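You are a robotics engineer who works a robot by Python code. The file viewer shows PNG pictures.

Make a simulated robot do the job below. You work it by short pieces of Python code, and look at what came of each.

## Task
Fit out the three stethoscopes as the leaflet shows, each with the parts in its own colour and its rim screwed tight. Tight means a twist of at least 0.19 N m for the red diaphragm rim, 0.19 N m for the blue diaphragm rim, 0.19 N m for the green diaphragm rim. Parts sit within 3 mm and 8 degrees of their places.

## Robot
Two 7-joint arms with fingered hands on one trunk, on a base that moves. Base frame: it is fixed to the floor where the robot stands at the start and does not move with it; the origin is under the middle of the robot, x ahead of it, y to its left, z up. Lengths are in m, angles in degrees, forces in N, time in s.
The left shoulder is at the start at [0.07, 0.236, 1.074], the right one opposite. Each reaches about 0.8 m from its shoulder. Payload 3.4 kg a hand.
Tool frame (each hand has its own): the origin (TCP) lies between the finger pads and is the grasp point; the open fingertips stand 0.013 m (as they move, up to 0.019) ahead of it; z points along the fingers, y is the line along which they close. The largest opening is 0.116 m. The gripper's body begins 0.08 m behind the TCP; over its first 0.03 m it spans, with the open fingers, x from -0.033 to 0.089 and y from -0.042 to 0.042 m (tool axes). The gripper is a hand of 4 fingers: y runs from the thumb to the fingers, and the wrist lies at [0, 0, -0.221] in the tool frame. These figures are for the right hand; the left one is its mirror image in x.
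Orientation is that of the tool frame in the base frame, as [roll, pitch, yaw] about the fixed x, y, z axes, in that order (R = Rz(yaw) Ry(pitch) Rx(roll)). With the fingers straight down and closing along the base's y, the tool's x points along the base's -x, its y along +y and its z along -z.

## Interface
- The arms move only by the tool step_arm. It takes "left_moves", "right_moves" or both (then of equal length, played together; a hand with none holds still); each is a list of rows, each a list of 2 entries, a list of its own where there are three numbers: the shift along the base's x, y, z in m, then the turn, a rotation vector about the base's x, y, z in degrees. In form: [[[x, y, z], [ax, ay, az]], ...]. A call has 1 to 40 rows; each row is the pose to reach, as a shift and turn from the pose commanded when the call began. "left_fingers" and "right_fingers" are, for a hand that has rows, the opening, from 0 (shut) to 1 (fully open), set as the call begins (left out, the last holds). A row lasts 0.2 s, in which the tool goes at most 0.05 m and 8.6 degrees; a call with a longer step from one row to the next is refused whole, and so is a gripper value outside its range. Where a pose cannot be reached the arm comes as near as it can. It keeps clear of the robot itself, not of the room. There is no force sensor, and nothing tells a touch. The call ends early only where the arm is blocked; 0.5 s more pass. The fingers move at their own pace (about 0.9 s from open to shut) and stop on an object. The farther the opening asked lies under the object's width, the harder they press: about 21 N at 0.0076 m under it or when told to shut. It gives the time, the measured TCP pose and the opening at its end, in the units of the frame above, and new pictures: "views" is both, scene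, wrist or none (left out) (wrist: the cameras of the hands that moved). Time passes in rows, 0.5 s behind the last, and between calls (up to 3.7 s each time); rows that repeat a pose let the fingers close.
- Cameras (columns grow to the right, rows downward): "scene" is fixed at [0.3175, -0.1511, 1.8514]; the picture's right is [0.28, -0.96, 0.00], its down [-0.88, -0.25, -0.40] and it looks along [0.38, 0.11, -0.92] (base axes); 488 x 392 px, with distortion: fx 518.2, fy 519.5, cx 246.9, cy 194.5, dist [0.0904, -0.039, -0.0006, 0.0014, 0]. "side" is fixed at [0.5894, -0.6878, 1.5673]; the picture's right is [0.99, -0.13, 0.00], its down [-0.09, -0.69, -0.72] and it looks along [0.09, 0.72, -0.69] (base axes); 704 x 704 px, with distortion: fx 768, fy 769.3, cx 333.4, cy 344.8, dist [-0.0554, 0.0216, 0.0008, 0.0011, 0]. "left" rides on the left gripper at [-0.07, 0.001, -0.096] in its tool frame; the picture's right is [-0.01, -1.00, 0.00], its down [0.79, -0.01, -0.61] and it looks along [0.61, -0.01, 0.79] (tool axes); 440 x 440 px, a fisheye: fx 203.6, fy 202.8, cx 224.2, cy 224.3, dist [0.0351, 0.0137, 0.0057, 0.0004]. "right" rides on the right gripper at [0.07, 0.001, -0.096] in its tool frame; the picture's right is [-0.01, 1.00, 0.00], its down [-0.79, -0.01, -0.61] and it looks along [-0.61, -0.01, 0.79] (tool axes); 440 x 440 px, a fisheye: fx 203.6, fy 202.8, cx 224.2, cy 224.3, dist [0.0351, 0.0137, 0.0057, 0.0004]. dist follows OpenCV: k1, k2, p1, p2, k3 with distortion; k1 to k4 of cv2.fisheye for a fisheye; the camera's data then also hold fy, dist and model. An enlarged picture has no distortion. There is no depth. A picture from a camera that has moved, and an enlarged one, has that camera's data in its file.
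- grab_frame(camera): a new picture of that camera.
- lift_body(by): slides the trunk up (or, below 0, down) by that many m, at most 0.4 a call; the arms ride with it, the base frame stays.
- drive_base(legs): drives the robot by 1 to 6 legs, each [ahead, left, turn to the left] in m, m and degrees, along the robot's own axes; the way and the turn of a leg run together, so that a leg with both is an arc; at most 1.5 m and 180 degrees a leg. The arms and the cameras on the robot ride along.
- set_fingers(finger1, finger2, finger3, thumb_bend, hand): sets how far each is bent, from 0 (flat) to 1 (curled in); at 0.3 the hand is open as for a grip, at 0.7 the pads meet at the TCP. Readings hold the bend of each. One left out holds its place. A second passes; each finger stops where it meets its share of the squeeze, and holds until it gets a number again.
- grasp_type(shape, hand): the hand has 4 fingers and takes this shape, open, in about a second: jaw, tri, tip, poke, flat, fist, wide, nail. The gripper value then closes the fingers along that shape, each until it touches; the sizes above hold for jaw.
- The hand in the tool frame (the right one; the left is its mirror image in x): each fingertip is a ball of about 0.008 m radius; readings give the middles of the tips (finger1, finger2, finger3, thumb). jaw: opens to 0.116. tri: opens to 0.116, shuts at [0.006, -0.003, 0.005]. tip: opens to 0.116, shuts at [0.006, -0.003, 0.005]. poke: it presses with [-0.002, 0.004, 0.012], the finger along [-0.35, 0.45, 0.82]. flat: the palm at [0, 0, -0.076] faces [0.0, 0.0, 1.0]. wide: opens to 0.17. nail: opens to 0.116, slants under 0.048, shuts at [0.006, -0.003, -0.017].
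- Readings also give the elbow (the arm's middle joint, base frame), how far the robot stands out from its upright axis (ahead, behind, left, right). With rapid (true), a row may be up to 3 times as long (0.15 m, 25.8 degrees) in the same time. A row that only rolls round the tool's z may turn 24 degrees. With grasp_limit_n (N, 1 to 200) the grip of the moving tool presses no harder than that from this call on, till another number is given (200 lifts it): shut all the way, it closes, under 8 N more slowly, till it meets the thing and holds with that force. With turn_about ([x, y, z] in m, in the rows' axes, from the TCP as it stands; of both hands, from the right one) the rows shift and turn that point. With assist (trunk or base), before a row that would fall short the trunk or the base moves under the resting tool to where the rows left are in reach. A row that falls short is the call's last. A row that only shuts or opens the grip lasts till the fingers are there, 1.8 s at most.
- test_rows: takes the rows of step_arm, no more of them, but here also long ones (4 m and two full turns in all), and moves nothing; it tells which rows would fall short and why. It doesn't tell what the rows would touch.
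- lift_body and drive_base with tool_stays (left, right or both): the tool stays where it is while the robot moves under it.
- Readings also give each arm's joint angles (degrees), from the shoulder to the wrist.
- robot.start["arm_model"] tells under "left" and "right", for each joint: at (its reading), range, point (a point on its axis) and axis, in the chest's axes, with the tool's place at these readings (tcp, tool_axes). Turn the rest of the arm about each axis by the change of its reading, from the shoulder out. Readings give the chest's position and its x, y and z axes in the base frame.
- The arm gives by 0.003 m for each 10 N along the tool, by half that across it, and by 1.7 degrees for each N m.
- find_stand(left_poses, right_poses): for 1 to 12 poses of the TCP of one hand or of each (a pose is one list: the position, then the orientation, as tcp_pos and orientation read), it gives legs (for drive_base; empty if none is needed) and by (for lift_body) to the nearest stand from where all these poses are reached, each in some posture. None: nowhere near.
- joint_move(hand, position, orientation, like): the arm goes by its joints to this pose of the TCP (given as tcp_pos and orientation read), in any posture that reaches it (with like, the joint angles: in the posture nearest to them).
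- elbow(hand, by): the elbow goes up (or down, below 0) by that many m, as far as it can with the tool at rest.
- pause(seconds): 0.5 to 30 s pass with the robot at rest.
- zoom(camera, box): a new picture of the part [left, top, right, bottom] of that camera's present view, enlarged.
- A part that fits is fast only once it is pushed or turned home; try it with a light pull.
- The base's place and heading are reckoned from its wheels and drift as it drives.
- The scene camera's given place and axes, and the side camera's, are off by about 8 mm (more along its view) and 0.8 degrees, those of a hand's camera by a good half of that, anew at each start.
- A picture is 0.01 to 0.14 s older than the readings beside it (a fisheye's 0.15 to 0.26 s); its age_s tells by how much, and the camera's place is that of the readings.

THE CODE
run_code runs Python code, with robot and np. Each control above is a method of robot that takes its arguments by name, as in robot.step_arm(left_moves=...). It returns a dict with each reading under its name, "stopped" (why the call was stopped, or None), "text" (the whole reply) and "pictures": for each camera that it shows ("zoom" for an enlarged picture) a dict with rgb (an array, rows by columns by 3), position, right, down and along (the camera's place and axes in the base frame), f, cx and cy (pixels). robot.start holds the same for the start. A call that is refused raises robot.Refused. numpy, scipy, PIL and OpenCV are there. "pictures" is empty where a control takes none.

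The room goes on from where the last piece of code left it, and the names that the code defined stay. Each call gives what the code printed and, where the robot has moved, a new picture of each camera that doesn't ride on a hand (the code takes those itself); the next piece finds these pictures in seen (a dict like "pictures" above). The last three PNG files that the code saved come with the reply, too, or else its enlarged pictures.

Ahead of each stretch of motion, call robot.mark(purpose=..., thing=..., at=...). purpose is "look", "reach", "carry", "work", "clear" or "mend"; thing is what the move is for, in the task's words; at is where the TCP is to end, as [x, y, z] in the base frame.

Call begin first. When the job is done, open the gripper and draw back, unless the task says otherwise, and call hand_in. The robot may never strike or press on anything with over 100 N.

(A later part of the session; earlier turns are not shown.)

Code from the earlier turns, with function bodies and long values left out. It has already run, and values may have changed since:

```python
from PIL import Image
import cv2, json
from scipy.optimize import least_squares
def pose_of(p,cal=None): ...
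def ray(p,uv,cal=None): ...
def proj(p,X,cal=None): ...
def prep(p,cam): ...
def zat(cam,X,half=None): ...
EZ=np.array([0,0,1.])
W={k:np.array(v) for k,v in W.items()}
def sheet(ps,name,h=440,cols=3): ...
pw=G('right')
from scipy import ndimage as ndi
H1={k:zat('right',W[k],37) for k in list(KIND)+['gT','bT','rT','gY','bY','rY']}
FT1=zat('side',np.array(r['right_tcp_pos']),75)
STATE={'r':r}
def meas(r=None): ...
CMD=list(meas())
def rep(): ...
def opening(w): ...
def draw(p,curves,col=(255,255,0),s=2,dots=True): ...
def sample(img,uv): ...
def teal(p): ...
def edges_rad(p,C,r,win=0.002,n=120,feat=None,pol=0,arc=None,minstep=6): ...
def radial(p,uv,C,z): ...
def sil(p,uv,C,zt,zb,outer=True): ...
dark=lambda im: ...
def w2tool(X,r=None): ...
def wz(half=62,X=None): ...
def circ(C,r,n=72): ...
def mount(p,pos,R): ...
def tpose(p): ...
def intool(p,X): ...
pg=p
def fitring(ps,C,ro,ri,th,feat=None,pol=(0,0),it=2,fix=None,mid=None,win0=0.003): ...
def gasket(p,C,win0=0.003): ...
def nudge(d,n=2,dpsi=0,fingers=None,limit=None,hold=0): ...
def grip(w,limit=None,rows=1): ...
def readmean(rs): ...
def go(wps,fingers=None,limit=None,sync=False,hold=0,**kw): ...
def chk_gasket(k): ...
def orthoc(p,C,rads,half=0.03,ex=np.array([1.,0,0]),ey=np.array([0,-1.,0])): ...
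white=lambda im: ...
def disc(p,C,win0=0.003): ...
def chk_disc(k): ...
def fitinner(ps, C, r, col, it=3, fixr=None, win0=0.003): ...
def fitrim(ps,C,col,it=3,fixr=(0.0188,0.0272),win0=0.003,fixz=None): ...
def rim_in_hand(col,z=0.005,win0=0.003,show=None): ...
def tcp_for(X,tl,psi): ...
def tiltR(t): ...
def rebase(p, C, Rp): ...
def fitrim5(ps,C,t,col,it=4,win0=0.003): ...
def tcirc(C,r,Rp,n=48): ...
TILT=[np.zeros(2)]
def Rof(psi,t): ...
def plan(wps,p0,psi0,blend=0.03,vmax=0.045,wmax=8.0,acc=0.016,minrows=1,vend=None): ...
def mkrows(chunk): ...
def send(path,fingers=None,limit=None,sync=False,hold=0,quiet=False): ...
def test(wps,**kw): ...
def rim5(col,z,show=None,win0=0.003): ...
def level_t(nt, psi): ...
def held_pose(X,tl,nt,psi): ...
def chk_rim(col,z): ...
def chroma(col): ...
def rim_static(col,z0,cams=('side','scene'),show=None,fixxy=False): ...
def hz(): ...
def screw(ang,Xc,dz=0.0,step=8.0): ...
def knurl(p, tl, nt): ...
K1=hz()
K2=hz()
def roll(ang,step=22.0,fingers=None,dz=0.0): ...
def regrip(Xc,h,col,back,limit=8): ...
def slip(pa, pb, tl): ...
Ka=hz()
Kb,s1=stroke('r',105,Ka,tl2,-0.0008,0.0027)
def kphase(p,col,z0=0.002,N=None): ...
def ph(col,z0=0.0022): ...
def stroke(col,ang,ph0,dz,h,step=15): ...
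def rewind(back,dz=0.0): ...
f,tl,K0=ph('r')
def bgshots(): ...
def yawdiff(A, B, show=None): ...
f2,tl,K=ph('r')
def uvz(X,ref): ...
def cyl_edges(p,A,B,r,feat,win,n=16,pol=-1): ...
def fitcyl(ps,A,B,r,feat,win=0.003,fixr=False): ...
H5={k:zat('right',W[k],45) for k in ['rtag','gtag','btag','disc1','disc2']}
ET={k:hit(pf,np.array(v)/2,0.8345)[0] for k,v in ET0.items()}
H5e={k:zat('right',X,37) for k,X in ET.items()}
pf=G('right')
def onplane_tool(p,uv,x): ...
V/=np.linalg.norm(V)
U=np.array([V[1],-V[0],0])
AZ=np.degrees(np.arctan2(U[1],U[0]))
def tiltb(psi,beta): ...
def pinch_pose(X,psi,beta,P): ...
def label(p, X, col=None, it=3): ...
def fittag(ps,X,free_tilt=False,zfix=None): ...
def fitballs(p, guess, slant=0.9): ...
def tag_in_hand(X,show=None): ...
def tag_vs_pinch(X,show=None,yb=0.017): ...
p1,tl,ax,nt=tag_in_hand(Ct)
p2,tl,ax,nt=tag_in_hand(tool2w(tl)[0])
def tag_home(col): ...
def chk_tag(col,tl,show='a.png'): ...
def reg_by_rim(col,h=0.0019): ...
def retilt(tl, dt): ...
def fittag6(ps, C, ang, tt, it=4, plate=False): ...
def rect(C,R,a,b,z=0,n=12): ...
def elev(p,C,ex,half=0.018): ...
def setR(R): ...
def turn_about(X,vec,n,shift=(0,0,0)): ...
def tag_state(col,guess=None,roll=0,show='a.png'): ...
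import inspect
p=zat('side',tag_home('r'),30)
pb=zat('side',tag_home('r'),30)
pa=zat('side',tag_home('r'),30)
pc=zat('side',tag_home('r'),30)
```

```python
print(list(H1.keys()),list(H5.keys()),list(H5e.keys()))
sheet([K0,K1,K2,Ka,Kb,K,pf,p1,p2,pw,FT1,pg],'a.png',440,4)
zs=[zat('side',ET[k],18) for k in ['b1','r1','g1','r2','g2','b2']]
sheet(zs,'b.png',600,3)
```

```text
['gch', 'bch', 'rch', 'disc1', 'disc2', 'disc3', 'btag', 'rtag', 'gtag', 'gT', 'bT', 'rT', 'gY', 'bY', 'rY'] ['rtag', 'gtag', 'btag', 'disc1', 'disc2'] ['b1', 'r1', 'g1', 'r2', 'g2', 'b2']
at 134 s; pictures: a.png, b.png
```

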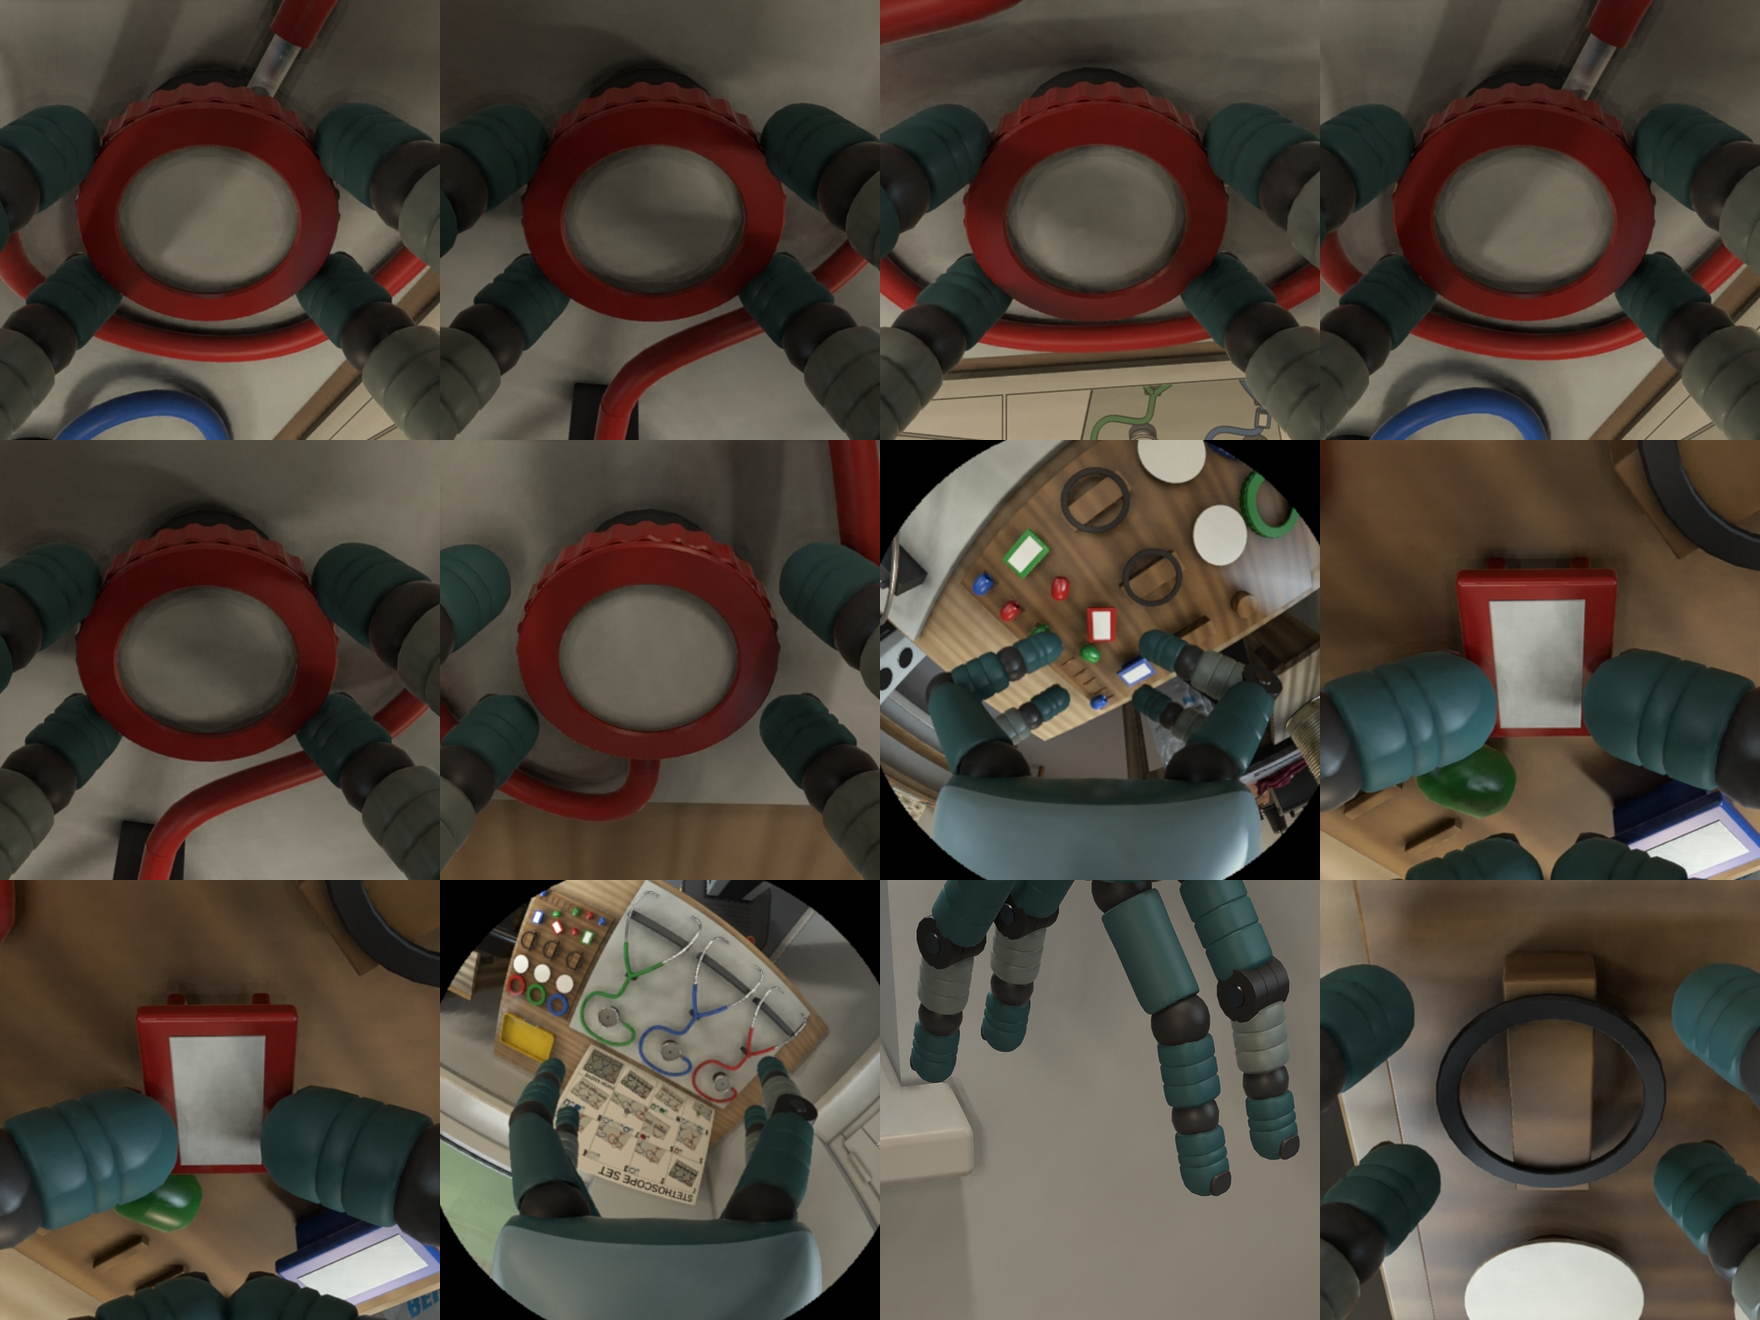

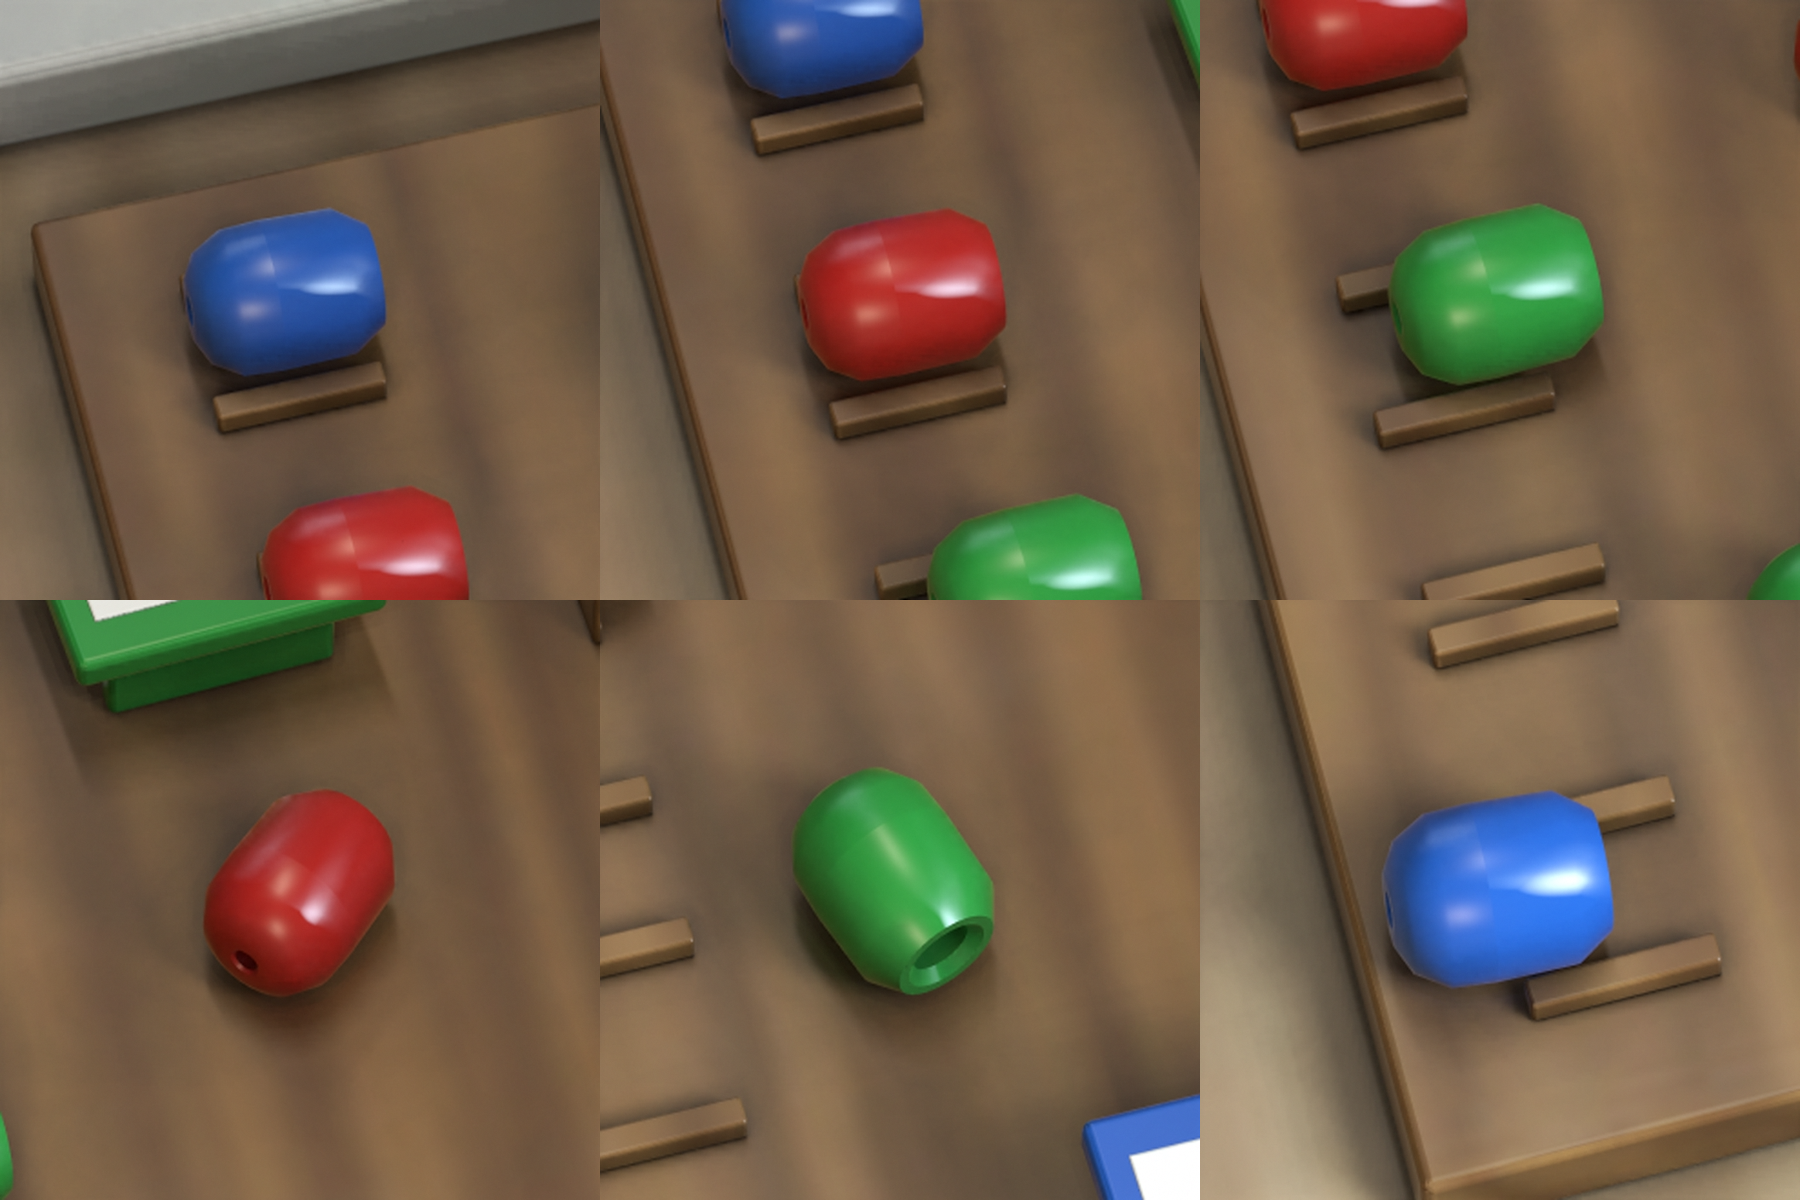

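```python
robot.mark(purpose="clear",thing="red name tag",at=[float(v) for v in CMD[0]+[0,0,0.11]])
grip(0.023)
r=robot.lift_body(by=0.11);STATE['r']=r;print(r['text'][:1500])
CMD[0]=CMD[0]+[0,0,0.11];rep()
pd=zat('side',tag_home('r'),30)
Cs,ang,tt,e=fittag([pd,zat('scene',tag_home('r'),22)],tag_home('r')+EZ*0.0016,free_tilt=True);print(uvz(Cs,tag_home('r')),ang-AZ,tt,e)
sheet([pc,pd],'b.png',700,2)
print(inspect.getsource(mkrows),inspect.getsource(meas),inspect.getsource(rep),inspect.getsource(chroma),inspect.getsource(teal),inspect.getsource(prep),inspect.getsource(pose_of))
```

```text
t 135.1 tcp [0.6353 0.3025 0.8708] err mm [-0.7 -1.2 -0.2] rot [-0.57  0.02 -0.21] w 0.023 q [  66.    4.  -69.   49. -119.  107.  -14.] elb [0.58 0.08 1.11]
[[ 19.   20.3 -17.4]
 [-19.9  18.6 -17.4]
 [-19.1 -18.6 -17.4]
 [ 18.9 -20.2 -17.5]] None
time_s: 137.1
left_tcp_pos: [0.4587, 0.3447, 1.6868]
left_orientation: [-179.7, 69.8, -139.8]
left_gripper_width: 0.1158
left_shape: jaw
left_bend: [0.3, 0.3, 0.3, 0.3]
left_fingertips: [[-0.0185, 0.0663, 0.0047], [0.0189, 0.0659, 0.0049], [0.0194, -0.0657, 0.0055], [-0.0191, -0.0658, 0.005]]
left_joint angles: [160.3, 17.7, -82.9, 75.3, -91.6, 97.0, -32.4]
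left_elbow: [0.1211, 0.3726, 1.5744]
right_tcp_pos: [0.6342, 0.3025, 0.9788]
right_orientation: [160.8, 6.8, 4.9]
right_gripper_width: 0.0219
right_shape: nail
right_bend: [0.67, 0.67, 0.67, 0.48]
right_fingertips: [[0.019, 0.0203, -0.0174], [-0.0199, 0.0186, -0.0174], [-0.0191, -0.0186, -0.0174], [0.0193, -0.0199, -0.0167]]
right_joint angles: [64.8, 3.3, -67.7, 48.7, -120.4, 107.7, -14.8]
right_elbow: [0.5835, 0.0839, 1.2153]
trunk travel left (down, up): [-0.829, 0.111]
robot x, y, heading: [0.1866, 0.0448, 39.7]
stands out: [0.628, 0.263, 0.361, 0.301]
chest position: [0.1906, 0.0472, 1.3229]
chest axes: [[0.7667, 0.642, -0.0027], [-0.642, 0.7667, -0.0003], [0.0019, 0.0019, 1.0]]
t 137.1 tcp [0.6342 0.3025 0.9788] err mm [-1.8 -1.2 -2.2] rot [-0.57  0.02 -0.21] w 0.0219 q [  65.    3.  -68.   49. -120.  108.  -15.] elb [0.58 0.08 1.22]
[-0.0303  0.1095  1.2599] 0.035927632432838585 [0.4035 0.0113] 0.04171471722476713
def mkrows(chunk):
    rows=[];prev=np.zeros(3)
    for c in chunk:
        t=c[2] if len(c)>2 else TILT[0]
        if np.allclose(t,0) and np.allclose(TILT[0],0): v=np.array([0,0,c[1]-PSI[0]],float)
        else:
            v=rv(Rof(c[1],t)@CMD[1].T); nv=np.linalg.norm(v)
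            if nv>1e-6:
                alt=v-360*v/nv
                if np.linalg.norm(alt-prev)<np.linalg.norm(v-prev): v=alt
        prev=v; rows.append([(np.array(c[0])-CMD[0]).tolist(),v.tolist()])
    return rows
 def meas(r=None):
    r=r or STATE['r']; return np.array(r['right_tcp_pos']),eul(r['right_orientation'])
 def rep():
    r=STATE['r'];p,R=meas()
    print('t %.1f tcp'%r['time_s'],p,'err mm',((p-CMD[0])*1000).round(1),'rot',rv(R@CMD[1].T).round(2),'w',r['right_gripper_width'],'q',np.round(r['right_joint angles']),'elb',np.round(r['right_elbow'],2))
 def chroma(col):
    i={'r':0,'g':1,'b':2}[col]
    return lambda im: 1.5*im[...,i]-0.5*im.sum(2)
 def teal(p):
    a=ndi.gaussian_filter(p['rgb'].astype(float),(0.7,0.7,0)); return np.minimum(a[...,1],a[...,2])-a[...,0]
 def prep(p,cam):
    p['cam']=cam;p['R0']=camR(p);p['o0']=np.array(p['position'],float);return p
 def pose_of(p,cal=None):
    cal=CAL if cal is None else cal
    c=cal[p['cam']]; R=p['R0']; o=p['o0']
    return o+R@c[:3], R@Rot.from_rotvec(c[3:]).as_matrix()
at 137 s; pictures: scene, side, b.png
```

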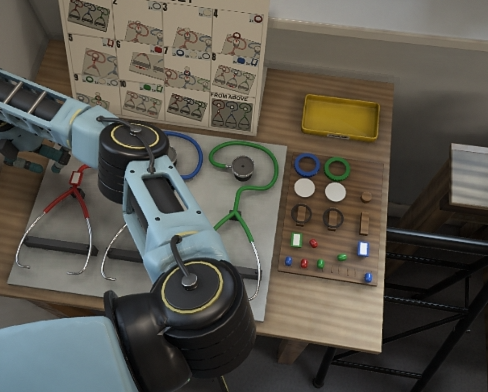

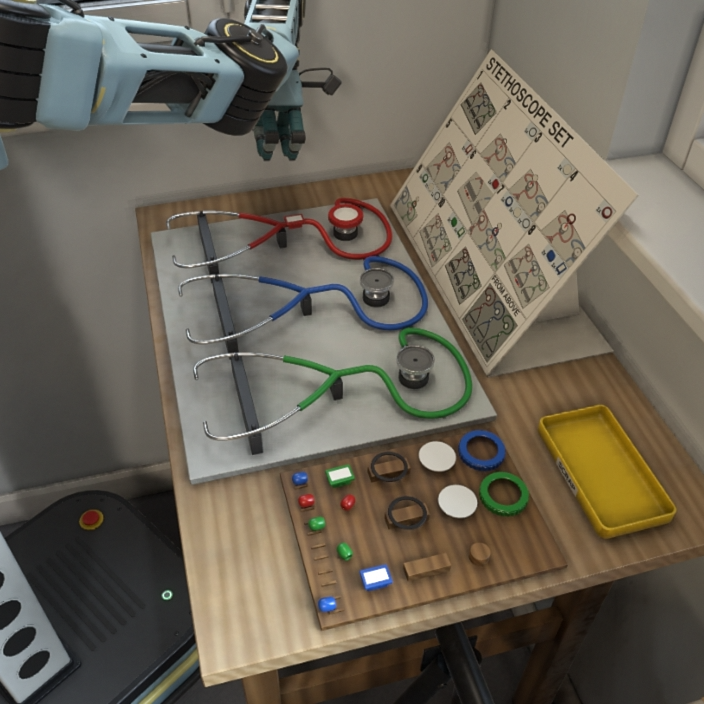

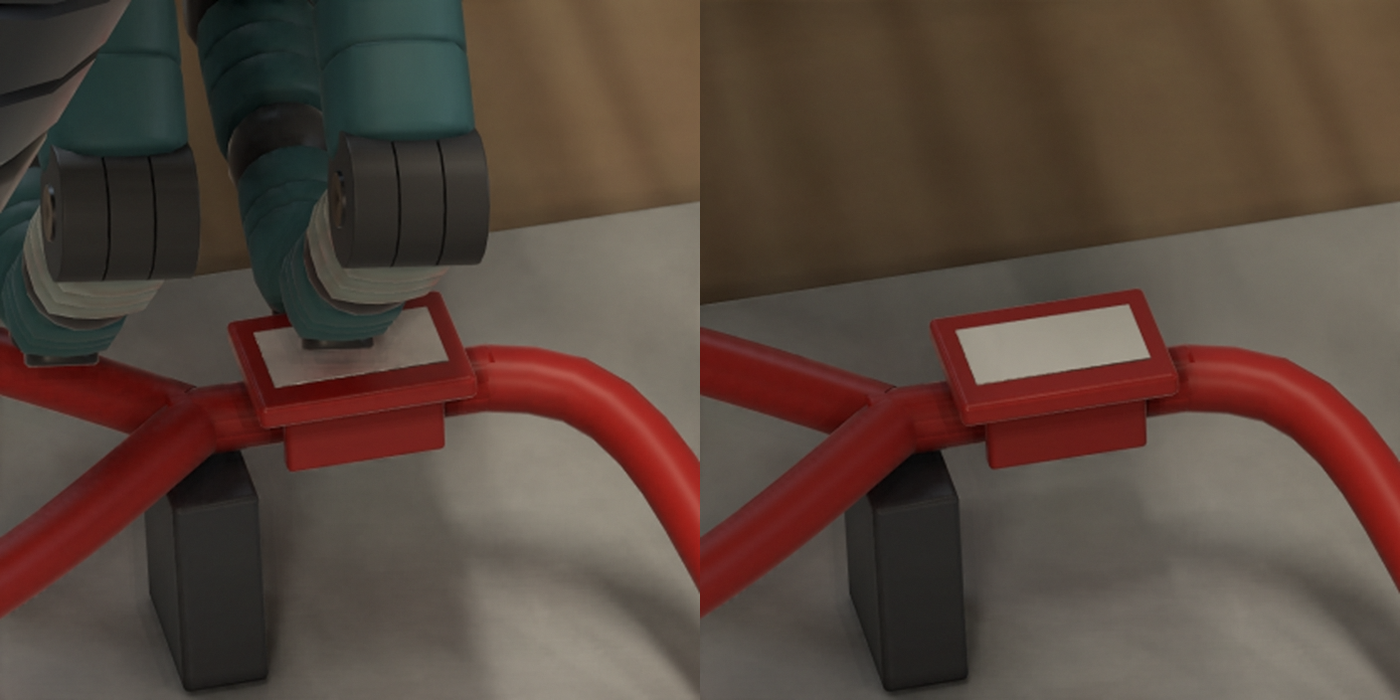

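```python
TAGZ=0.0108
PROF=np.array([[8.75,4.3],[5.8,6.5],[-3.2,6.5],[-6.8,5.2],[-8.75,2.2]])/1000
def tip_pts(C,ax,prof=None,n=40):
    prof=PROF if prof is None else prof
    e1=np.cross(EZ,ax);e1/=np.linalg.norm(e1);e2=np.cross(ax,e1);t=np.linspace(0,2*np.pi,n,endpoint=False)
    ring=np.cos(t)[:,None]*e1+np.sin(t)[:,None]*e2
    return np.concatenate([C+s*ax+r_*ring for s,r_ in prof])
def axis_of(az,el): 
    a,e=np.radians([az,el]);return np.array([np.cos(a)*np.cos(e),np.sin(a)*np.cos(e),np.sin(e)])
def tip_feat(p,col):
    a=ndi.gaussian_filter(p['rgb'].astype(float),(1.0,1.0,0));R_,G_,B_=a[...,0],a[...,1],a[...,2];s=a.sum(2)+25
    return {'r':(R_-1.0*G_)/s,'g':(G_-0.5*R_-0.5*B_)/s,'b':(B_-0.5*R_-0.5*G_)/s}[col]*100
from scipy.spatial import ConvexHull
def hull_of(p,C,ax,prof=None):
    uv=proj(p,tip_pts(C,ax,prof));h=ConvexHull(uv);return uv[h.vertices],h.equations
def pxmm(p,C):
    o,d=ray(p,proj(p,C));e=np.cross(d[0],[0.3,0.5,0.8]);e/=np.linalg.norm(e);return np.linalg.norm(proj(p,C+e*0.001)-proj(p,C))
def tip_edges(p,C,ax,col,win,prof=None,n=120):
    P_,_=hull_of(p,C,ax,prof);P_=np.r_[P_,P_[:1]];s=np.r_[0,np.cumsum(np.linalg.norm(np.diff(P_,axis=0),axis=1))];ss=np.linspace(0,s[-1],n,endpoint=False)
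    Q=np.c_[np.interp(ss,s,P_[:,0]),np.interp(ss,s,P_[:,1])];T=np.roll(Q,-1,0)-np.roll(Q,1,0);N=np.c_[T[:,1],-T[:,0]];N/=np.linalg.norm(N,axis=1,keepdims=True)
    N*=np.sign(((Q-Q.mean(0))*N).sum(1))[:,None];k=pxmm(p,C);ts=np.arange(-win,win,0.02)*k
    uv=Q[:,None]+ts[None,:,None]*N[:,None];F=sample(tip_feat(p,col),uv);g=-ndi.gaussian_filter1d(F,4,axis=1,order=1,mode='nearest');j=g.argmax(1);e=uv[np.arange(n),j]
    ok=(j>1)&(j<len(ts)-2)&(g.max(1)>0.25*np.percentile(g.max(1),70))
    if p['cam']=='right':
        a=ndi.gaussian_filter(p['rgb'].astype(float),(1,1,0));fing=(a[...,1]>a[...,0]*1.15+2)&(a[...,2]>a[...,0]*1.1+2)&(np.abs(a[...,1]-a[...,2])<0.22*a[...,1]+2)
        fing=ndi.binary_opening(fing,iterations=3)
        ok&=sample(ndi.binary_dilation(fing,iterations=int(0.5*k)+2).astype(float),e)<0.1
    H_,W_=p['rgb'].shape[:2];ok&=(e[:,0]>2)&(e[:,1]>2)&(e[:,0]<W_-3)&(e[:,1]<H_-3)
    return e[ok]
def fittip(ps,C,az,el,col,wins=(2.5,1.2,0.6,0.4),fixz=None,fixel=False,prof=None):
    x=np.r_[np.array(C)*1000,az*0.15,el*0.15]
    for w in wins:
        E=[tip_edges(p,x[:3]/1000,axis_of(*x[3:]/0.15),col,w,prof) for p in ps];ks=[pxmm(p,x[:3]/1000) for p in ps];x0=x.copy();k=0.3 if w>1 else 0.1
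        def f(x):
            rs=[]
            for p,e,kk in zip(ps,E,ks):
                _,eq=hull_of(p,x[:3]/1000,axis_of(*x[3:]/0.15),prof);rs.append((e@eq[:,:2].T+eq[:,2]).max(1)/kk)
            r_=np.concatenate(rs);return np.r_[np.sign(r_)*k*np.sqrt(np.log1p((r_/k)**2)),(x-x0)*0.03,(x[2]-fixz*1000)*30 if fixz else 0,(x[4]-el*0.15)*30 if fixel else 0]
        s=least_squares(f,x,diff_step=None,x_scale=1,jac=lambda x:np.array([(f(x+d)-f(x-d))/0.04 for d in np.eye(5)*0.02]).T,max_nfev=15);x=s.x
    return x[:3]/1000,x[3]/0.15,x[4]/0.15,np.median(np.abs(s.fun[:-7])),E
def showtip(p,C,az,el,E=None,s=1):
    im=cv2.resize(p['rgb'],None,fx=s,fy=s,interpolation=cv2.INTER_CUBIC);P_,_=hull_of(p,C,axis_of(az,el))
    for u,v in P_: cv2.circle(im,(int(round((u+.5)*s-.5)),int(round((v+.5)*s-.5))),1,(255,255,0),-1)
    if E is not None:
        for u,v in E: cv2.circle(im,(int(round((u+.5)*s-.5)),int(round((v+.5)*s-.5))),1,(0,255,255),-1)
    return im
EA={'b1':AZ,'r1':AZ,'g1':AZ,'b2':AZ,'r2':57,'g2':-75}
TP={};ims=[]
for k,z_ in zip(['b1','r1','g1','r2','g2','b2'],zs):
    TP[k]=[z_,zat('scene',ET[k],14)]
    C,az,el,e,E=fittip(TP[k],ET[k],EA[k],0,k[0],fixel=True);print(k,C.round(4),round(az,1),round(e,3));ET[k]=C;EA[k]=az
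    ims.append(showtip(z_,C,az,el,E[0]))
sheet(ims,'a.png',600,3)
```

```text
b1 [ 0.6182 -0.1591  0.8353] 13.2 0.106
r1 [ 0.6223 -0.1908  0.835 ] 12.5 0.104
g1 [ 0.6305 -0.2225  0.8351] 12.7 0.104
r2 [ 0.6691 -0.1994  0.8349] 50.9 0.116
g2 [ 0.656  -0.2607  0.8348] -60.8 0.106
b2 [ 0.6296 -0.3195  0.8354] 10.2 0.1
at 137 s; pictures: a.png
```

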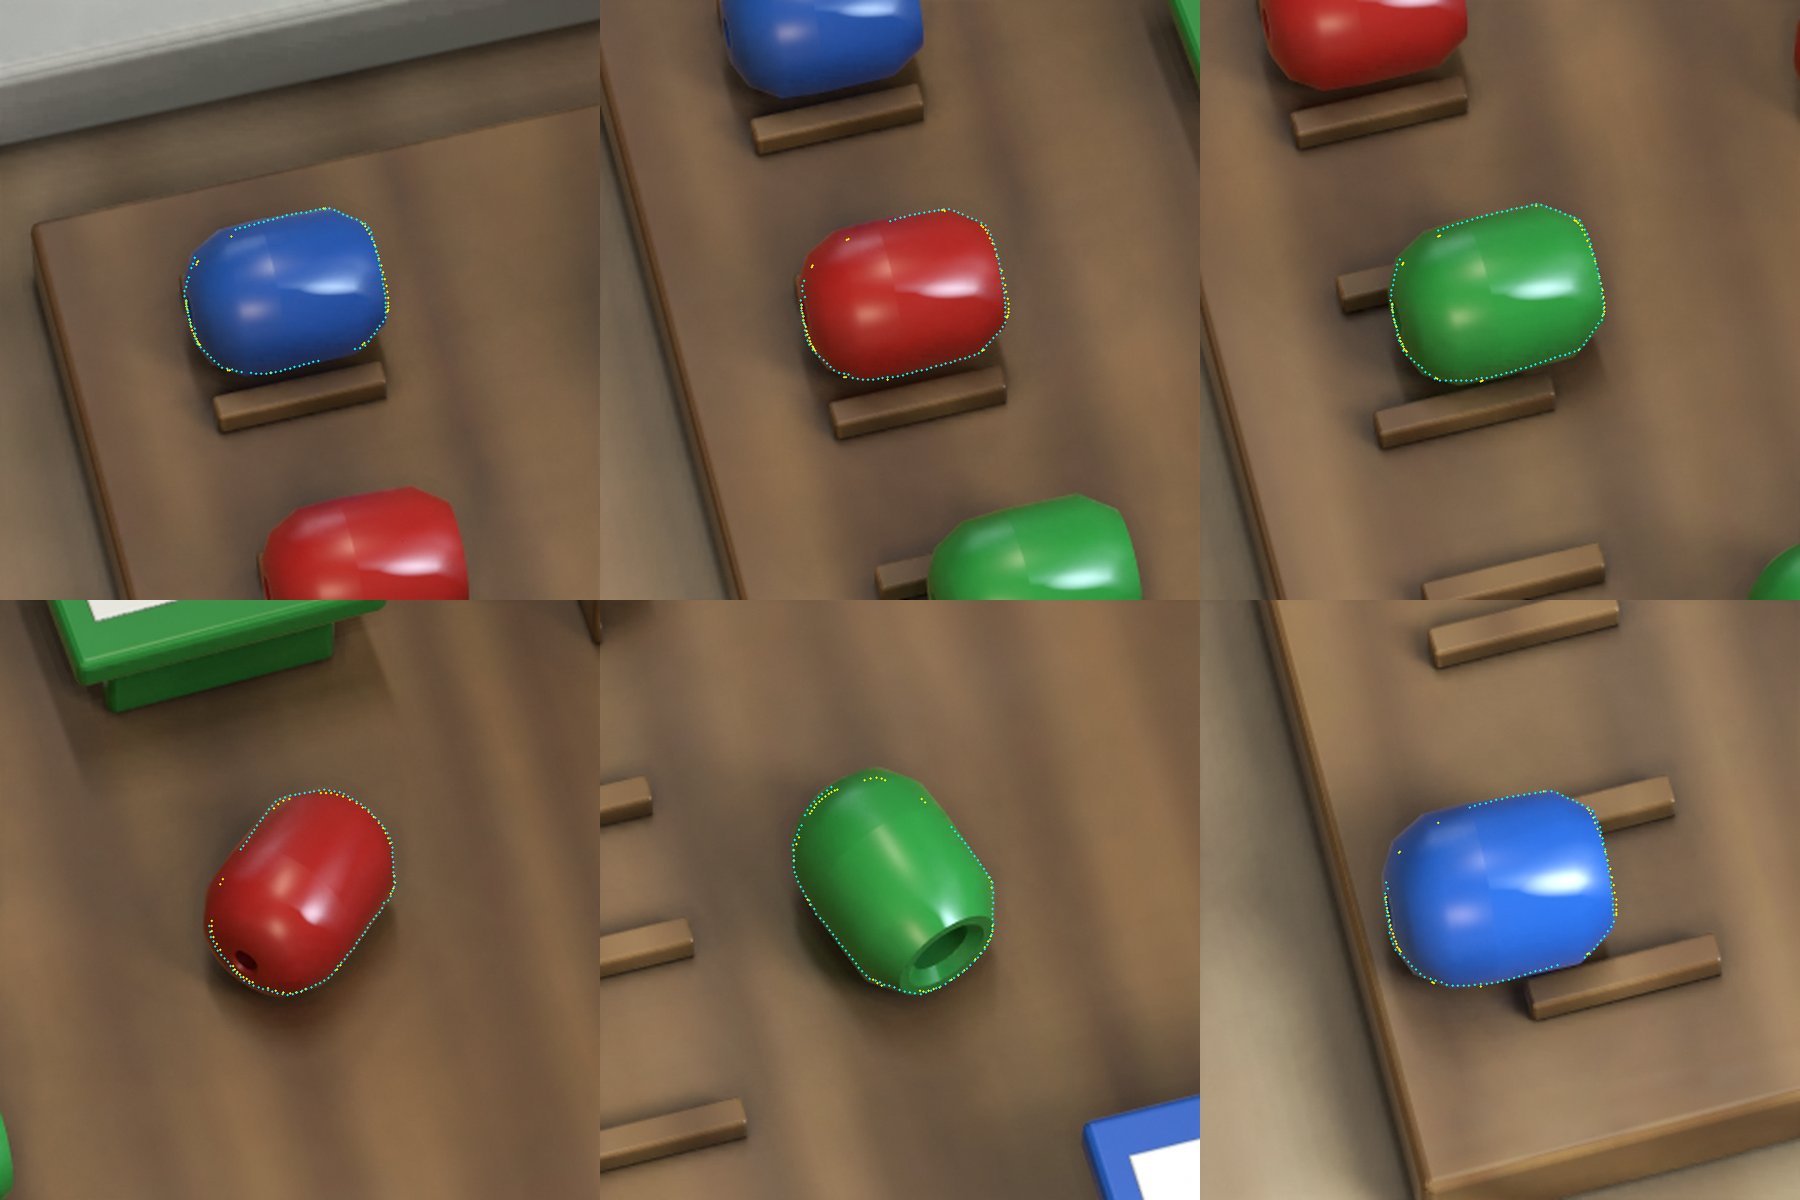

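```python
keys=['b1','r1','g1','r2','g2','b2']
def fitprof(sets,win,prof):
    # sets: list of (pictures, C, az, el, col)
    E=[[tip_edges(p,C,axis_of(az,el),col,win,prof) for p in ps] for ps,C,az,el,col in sets];K_=[[pxmm(p,s[1]) for p in s[0]] for s in sets]
    pv=(prof*1000).ravel();x0=np.r_[pv,np.concatenate([np.r_[s[1]*1000,s[2]*0.15] for s in sets])];m=len(pv)
    def f(x):
        pr=x[:m].reshape(-1,2)/1000;rs=[]
        for i,s in enumerate(sets):
            y=x[m+4*i:m+4*i+4]
            for p,e,kk in zip(s[0],E[i],K_[i]):
                _,eq=hull_of(p,y[:3]/1000,axis_of(y[3]/0.15,s[3]),pr);rs.append((e@eq[:,:2].T+eq[:,2]).max(1)/kk*(0.5 if p['cam']=='scene' else 1))
        r_=np.concatenate(rs);k=0.15;return np.r_[np.sign(r_)*k*np.sqrt(np.log1p((r_/k)**2)),(x-x0)*0.05,(x[0]+x[m-2])*10]
    s=least_squares(f,x0,jac=lambda x:(lambda f0:np.array([(f(x+d)-f0)/0.02 for d in np.eye(len(x))*0.02]).T)(f(x)),max_nfev=8);x=s.x
    return x[:m].reshape(-1,2)/1000,[(x[m+4*i:m+4*i+3]/1000,x[m+4*i+3]/0.15) for i in range(len(sets))],np.median(np.abs(s.fun[:-len(x)-1]))
PROF=np.array([[8.6,4.4],[5.8,6.9],[-2.0,6.9],[-5.2,6.5],[-7.5,4.8],[-8.6,2.5]])/1000
for k in ['b1','r1','g1','b2']: EA[k]=AZ
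for w in (1.5,0.7):
    PROF,out,e=fitprof([(TP[k],ET[k],EA[k],0,k[0]) for k in keys],w,PROF)
    for k,(C,az) in zip(keys,out): ET[k]=C;EA[k]=az
    print((PROF*1000).round(2).tolist(),e)
for k in keys: print(k,ET[k].round(4),round(EA[k],1))
sheet([showtip(TP[k][0],ET[k],EA[k],0,tip_edges(TP[k][0],ET[k],axis_of(EA[k],0),k[0],0.5)) for k in keys],'a.png',600,3)
```

```text
[[8.74, 4.56], [5.64, 6.73], [-1.33, 6.94], [-4.81, 6.73], [-7.46, 5.26], [-8.74, 3.15]] 0.0379564087712358
[[8.74, 4.56], [5.64, 6.73], [-1.37, 6.94], [-4.81, 6.73], [-7.47, 5.26], [-8.74, 3.16]] 0.038732217479791956
b1 [ 0.6182 -0.1588  0.8351] 6.5
r1 [ 0.6222 -0.1905  0.8351] 6.3
g1 [ 0.6305 -0.2222  0.8351] 8.5
r2 [ 0.6689 -0.1992  0.835 ] 49.2
g2 [ 0.6561 -0.2607  0.8352] -65.4
b2 [ 0.6296 -0.3192  0.8353] 3.5
at 137 s; pictures: a.png
```

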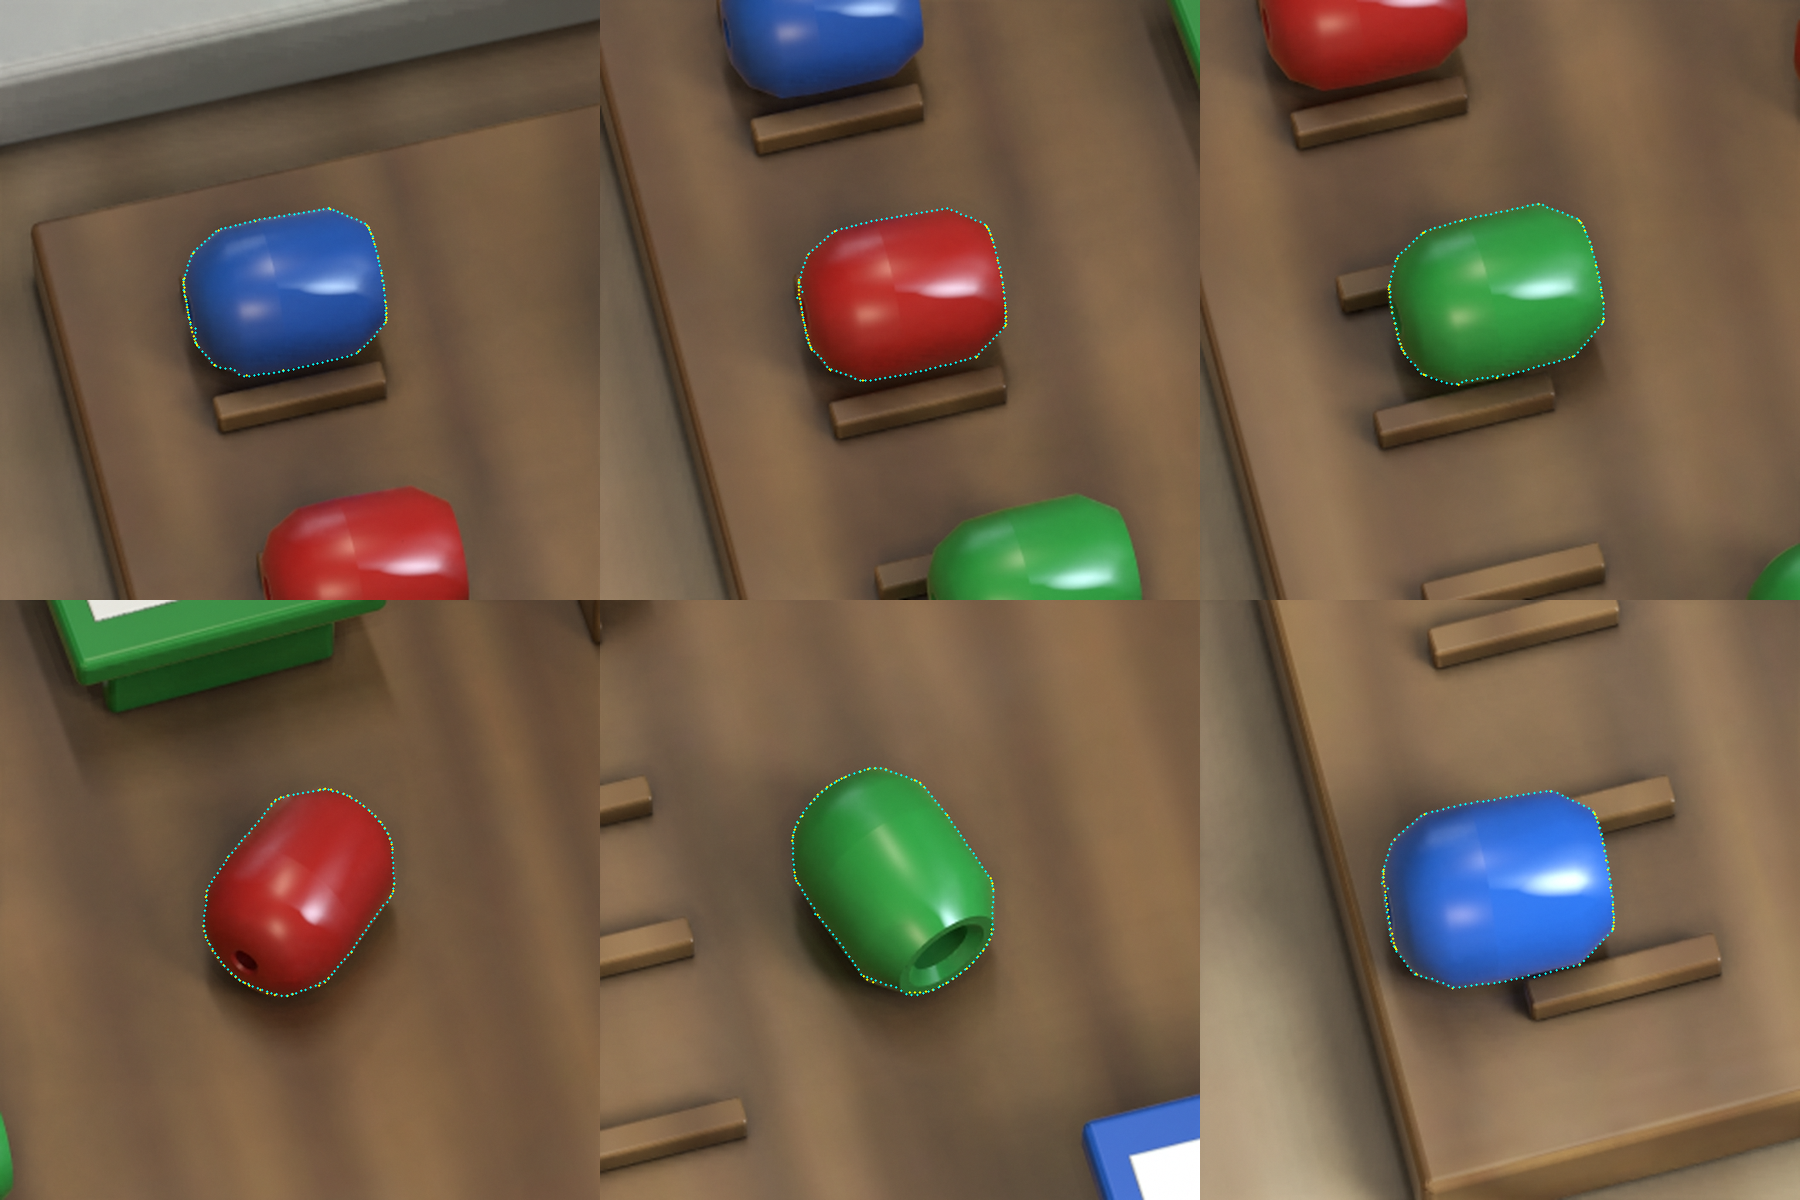

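```python
def tube_end(col,sg): return W[col+'ch']-U*0.2781+V*sg*0.0357+EZ*0.0019
ims=[]
for sg in (1,-1):
    Te=tube_end('r',sg)
    for cam,h in (('side',24),('scene',17)):
        p=zat(cam,Te+V*sg*0.008,h)
        t=np.linspace(0,2*np.pi,16,endpoint=False);ring=0.00245*(np.cos(t)[:,None]*U+np.sin(t)[:,None]*EZ)
        ims.append(draw(p,[Te+ring,Te+V*sg*0.0095+ring],s=2))
sheet(ims,'a.png',700,2)
PJ=np.array([0.019,0,0.005])
w1=pinch_pose(ET['r1']+EZ*0.06,366.3,0,PJ);print(w1)
test([(CMD[0]*0.5+w1[0]*0.5,366.3,TILT[0]*0.5),w1,pinch_pose(ET['r1']+EZ*0.001,366.3,0,PJ)])
for sg,ps_ in ((1,457.3),(-1,277.3)):
    test([w1,pinch_pose(tube_end('r',sg)+EZ*0.04,ps_,0,PJ),pinch_pose(tube_end('r',sg),ps_,0,PJ)])
```

```text
(array([ 0.6034, -0.1925,  0.9001]), 366.3, array([ 0., -0.]))
15 every row is in reach
25 every row is in reach
25 every row is in reach
at 137 s; pictures: scene, side, a.png
```

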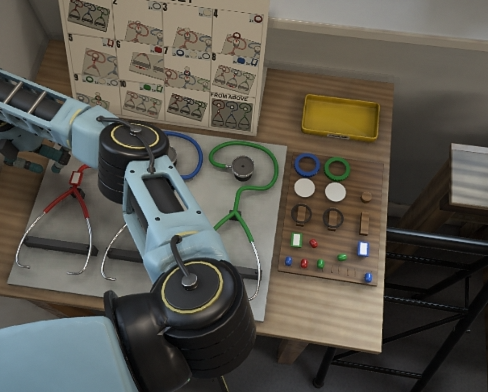

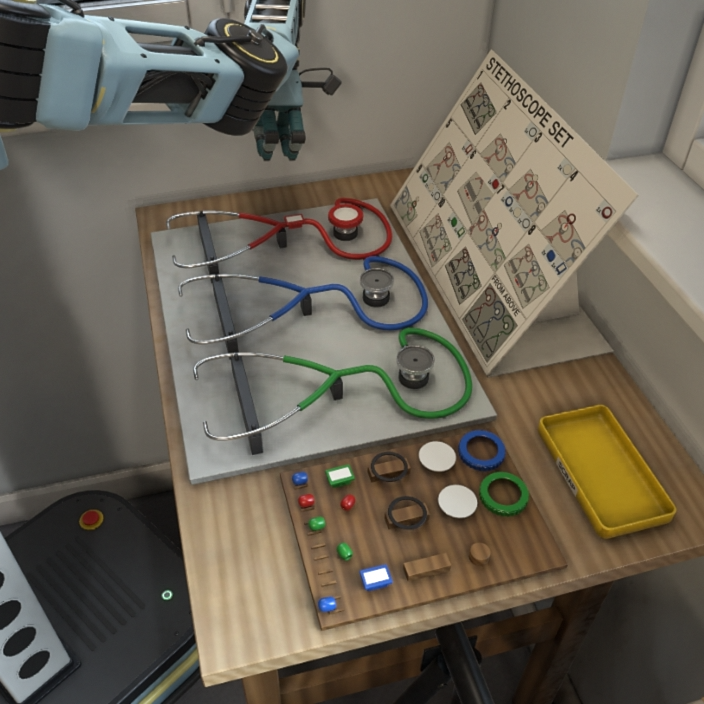

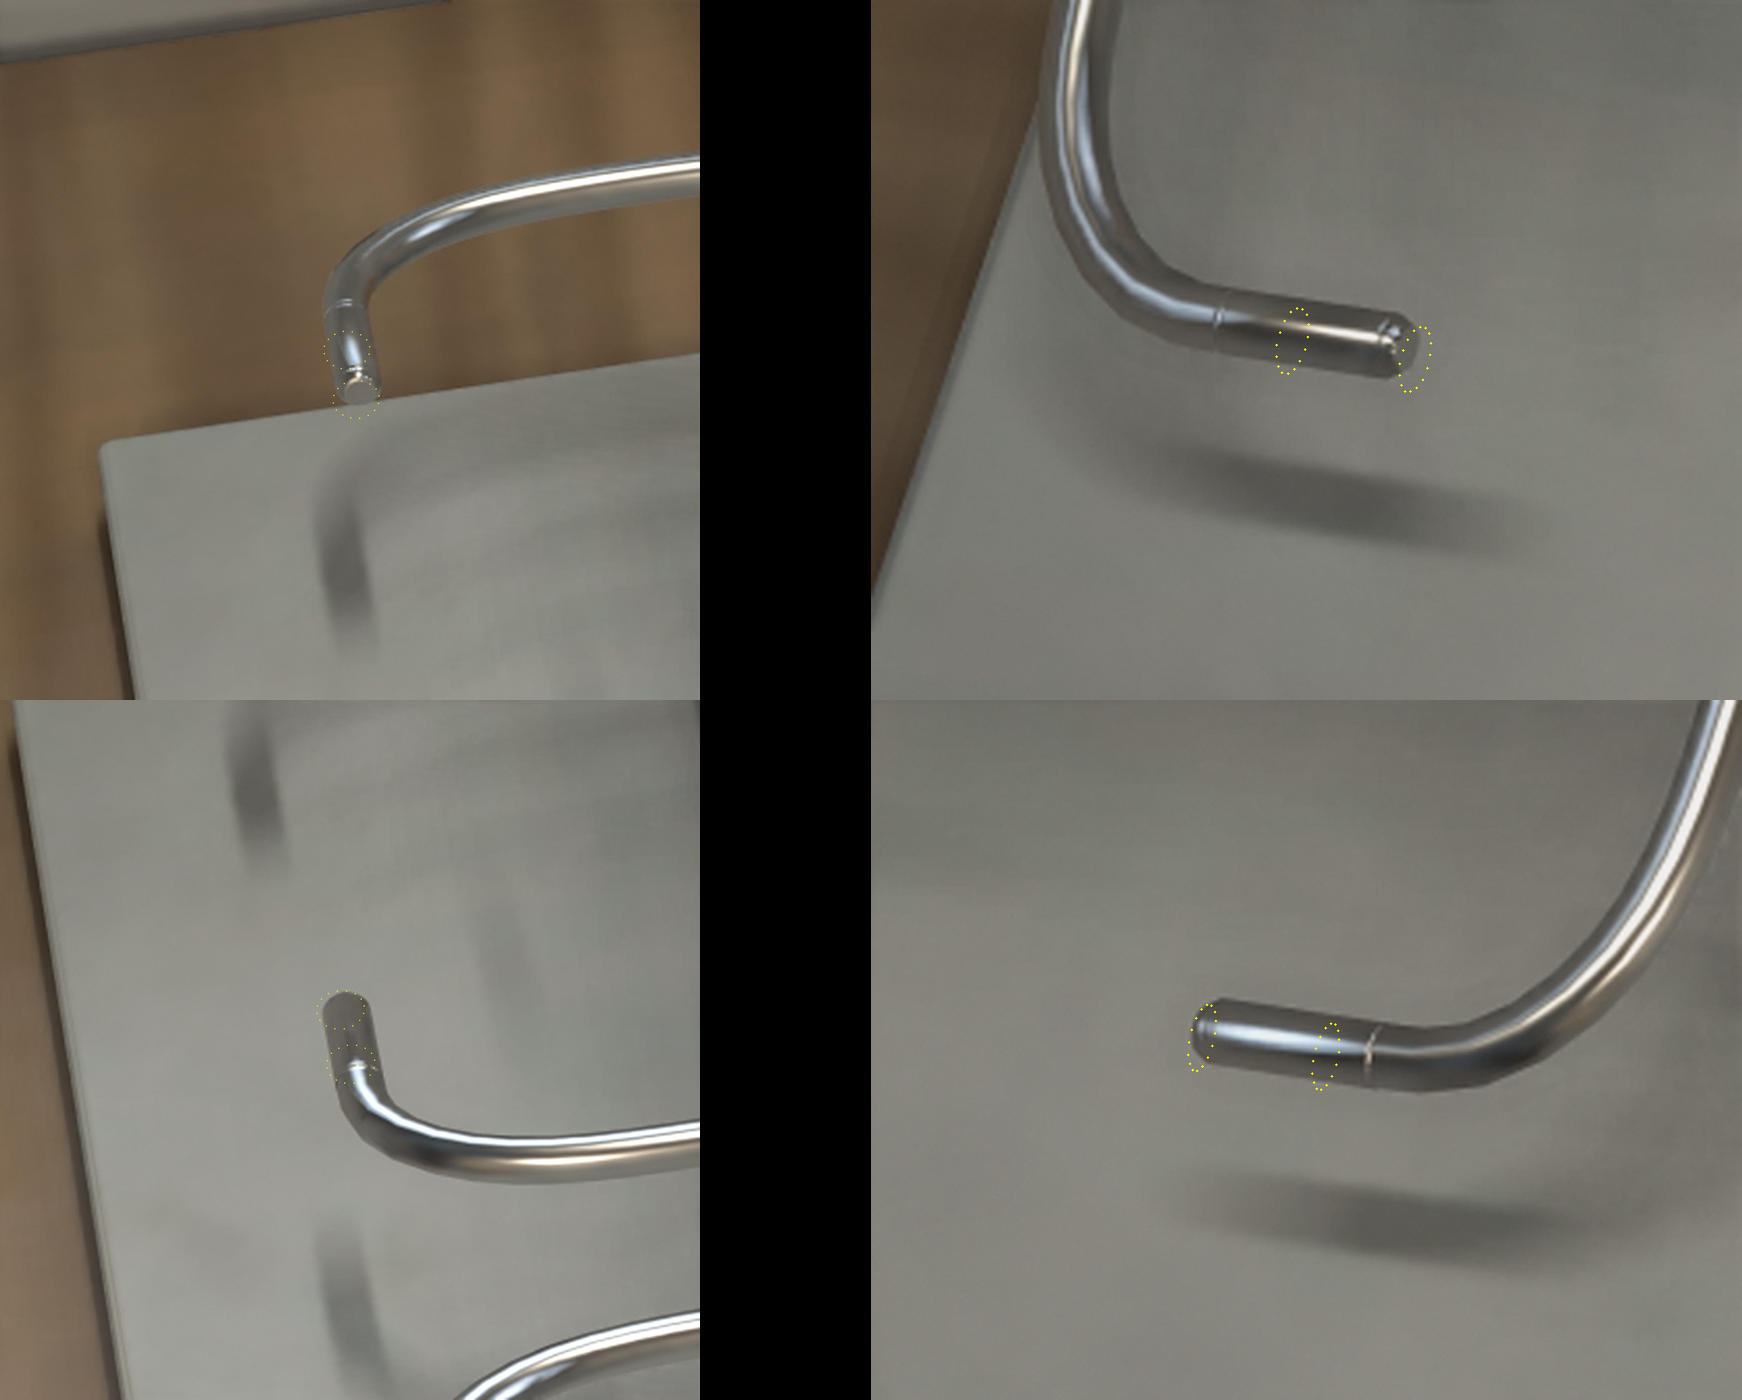

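```python
OFFE=np.array([0.0008,0.0003,0.0016])
w1=pinch_pose(ET['r1']+OFFE+EZ*0.019,366.3,0,PJ)
robot.mark(purpose="reach",thing="red ear tip",at=[float(v) for v in pinch_pose(ET['r1']+EZ*0.001,366.3,0,PJ)[0]])
r=robot.grasp_type(shape='jaw',hand='right');STATE['r']=r;rep()
go([(w1[0]+[0,0.03,0.05],366.3,np.zeros(2)),w1],fingers=opening(0.017),limit=5,vend=0.008)
print(np.array(STATE['r']['right_fingertips'])*1000)
p=zat('right',ET['r1'],55);ps=zat('side',ET['r1']+EZ*0.01,40)
sheet([p,ps],'a.png',880,2)
```

```text
t 138.0 tcp [0.6341 0.3023 0.9793] err mm [-1.9 -1.4 -1.7] rot [-0.57  0.02 -0.21] w 0.1134 q [  65.    3.  -68.   49. -120.  108.  -15.] elb [0.58 0.08 1.22]
t 142.1 tcp [ 0.6035 -0.1949  0.8595] err mm [-0.7 -2.7 -1.2] rot [-0.31  0.07 -0.1 ] w 0.0161 q [  28.  104.  -96.  121. -126.   28.  -18.] elb [ 0.55 -0.31  1.35]
[[ 19.   17.6   5.4]
 [-18.7  17.3   4.8]
 [-18.1 -17.5   5.1]
 [ 19.  -16.6   5.6]]
at 142 s; pictures: scene, side, a.png
```

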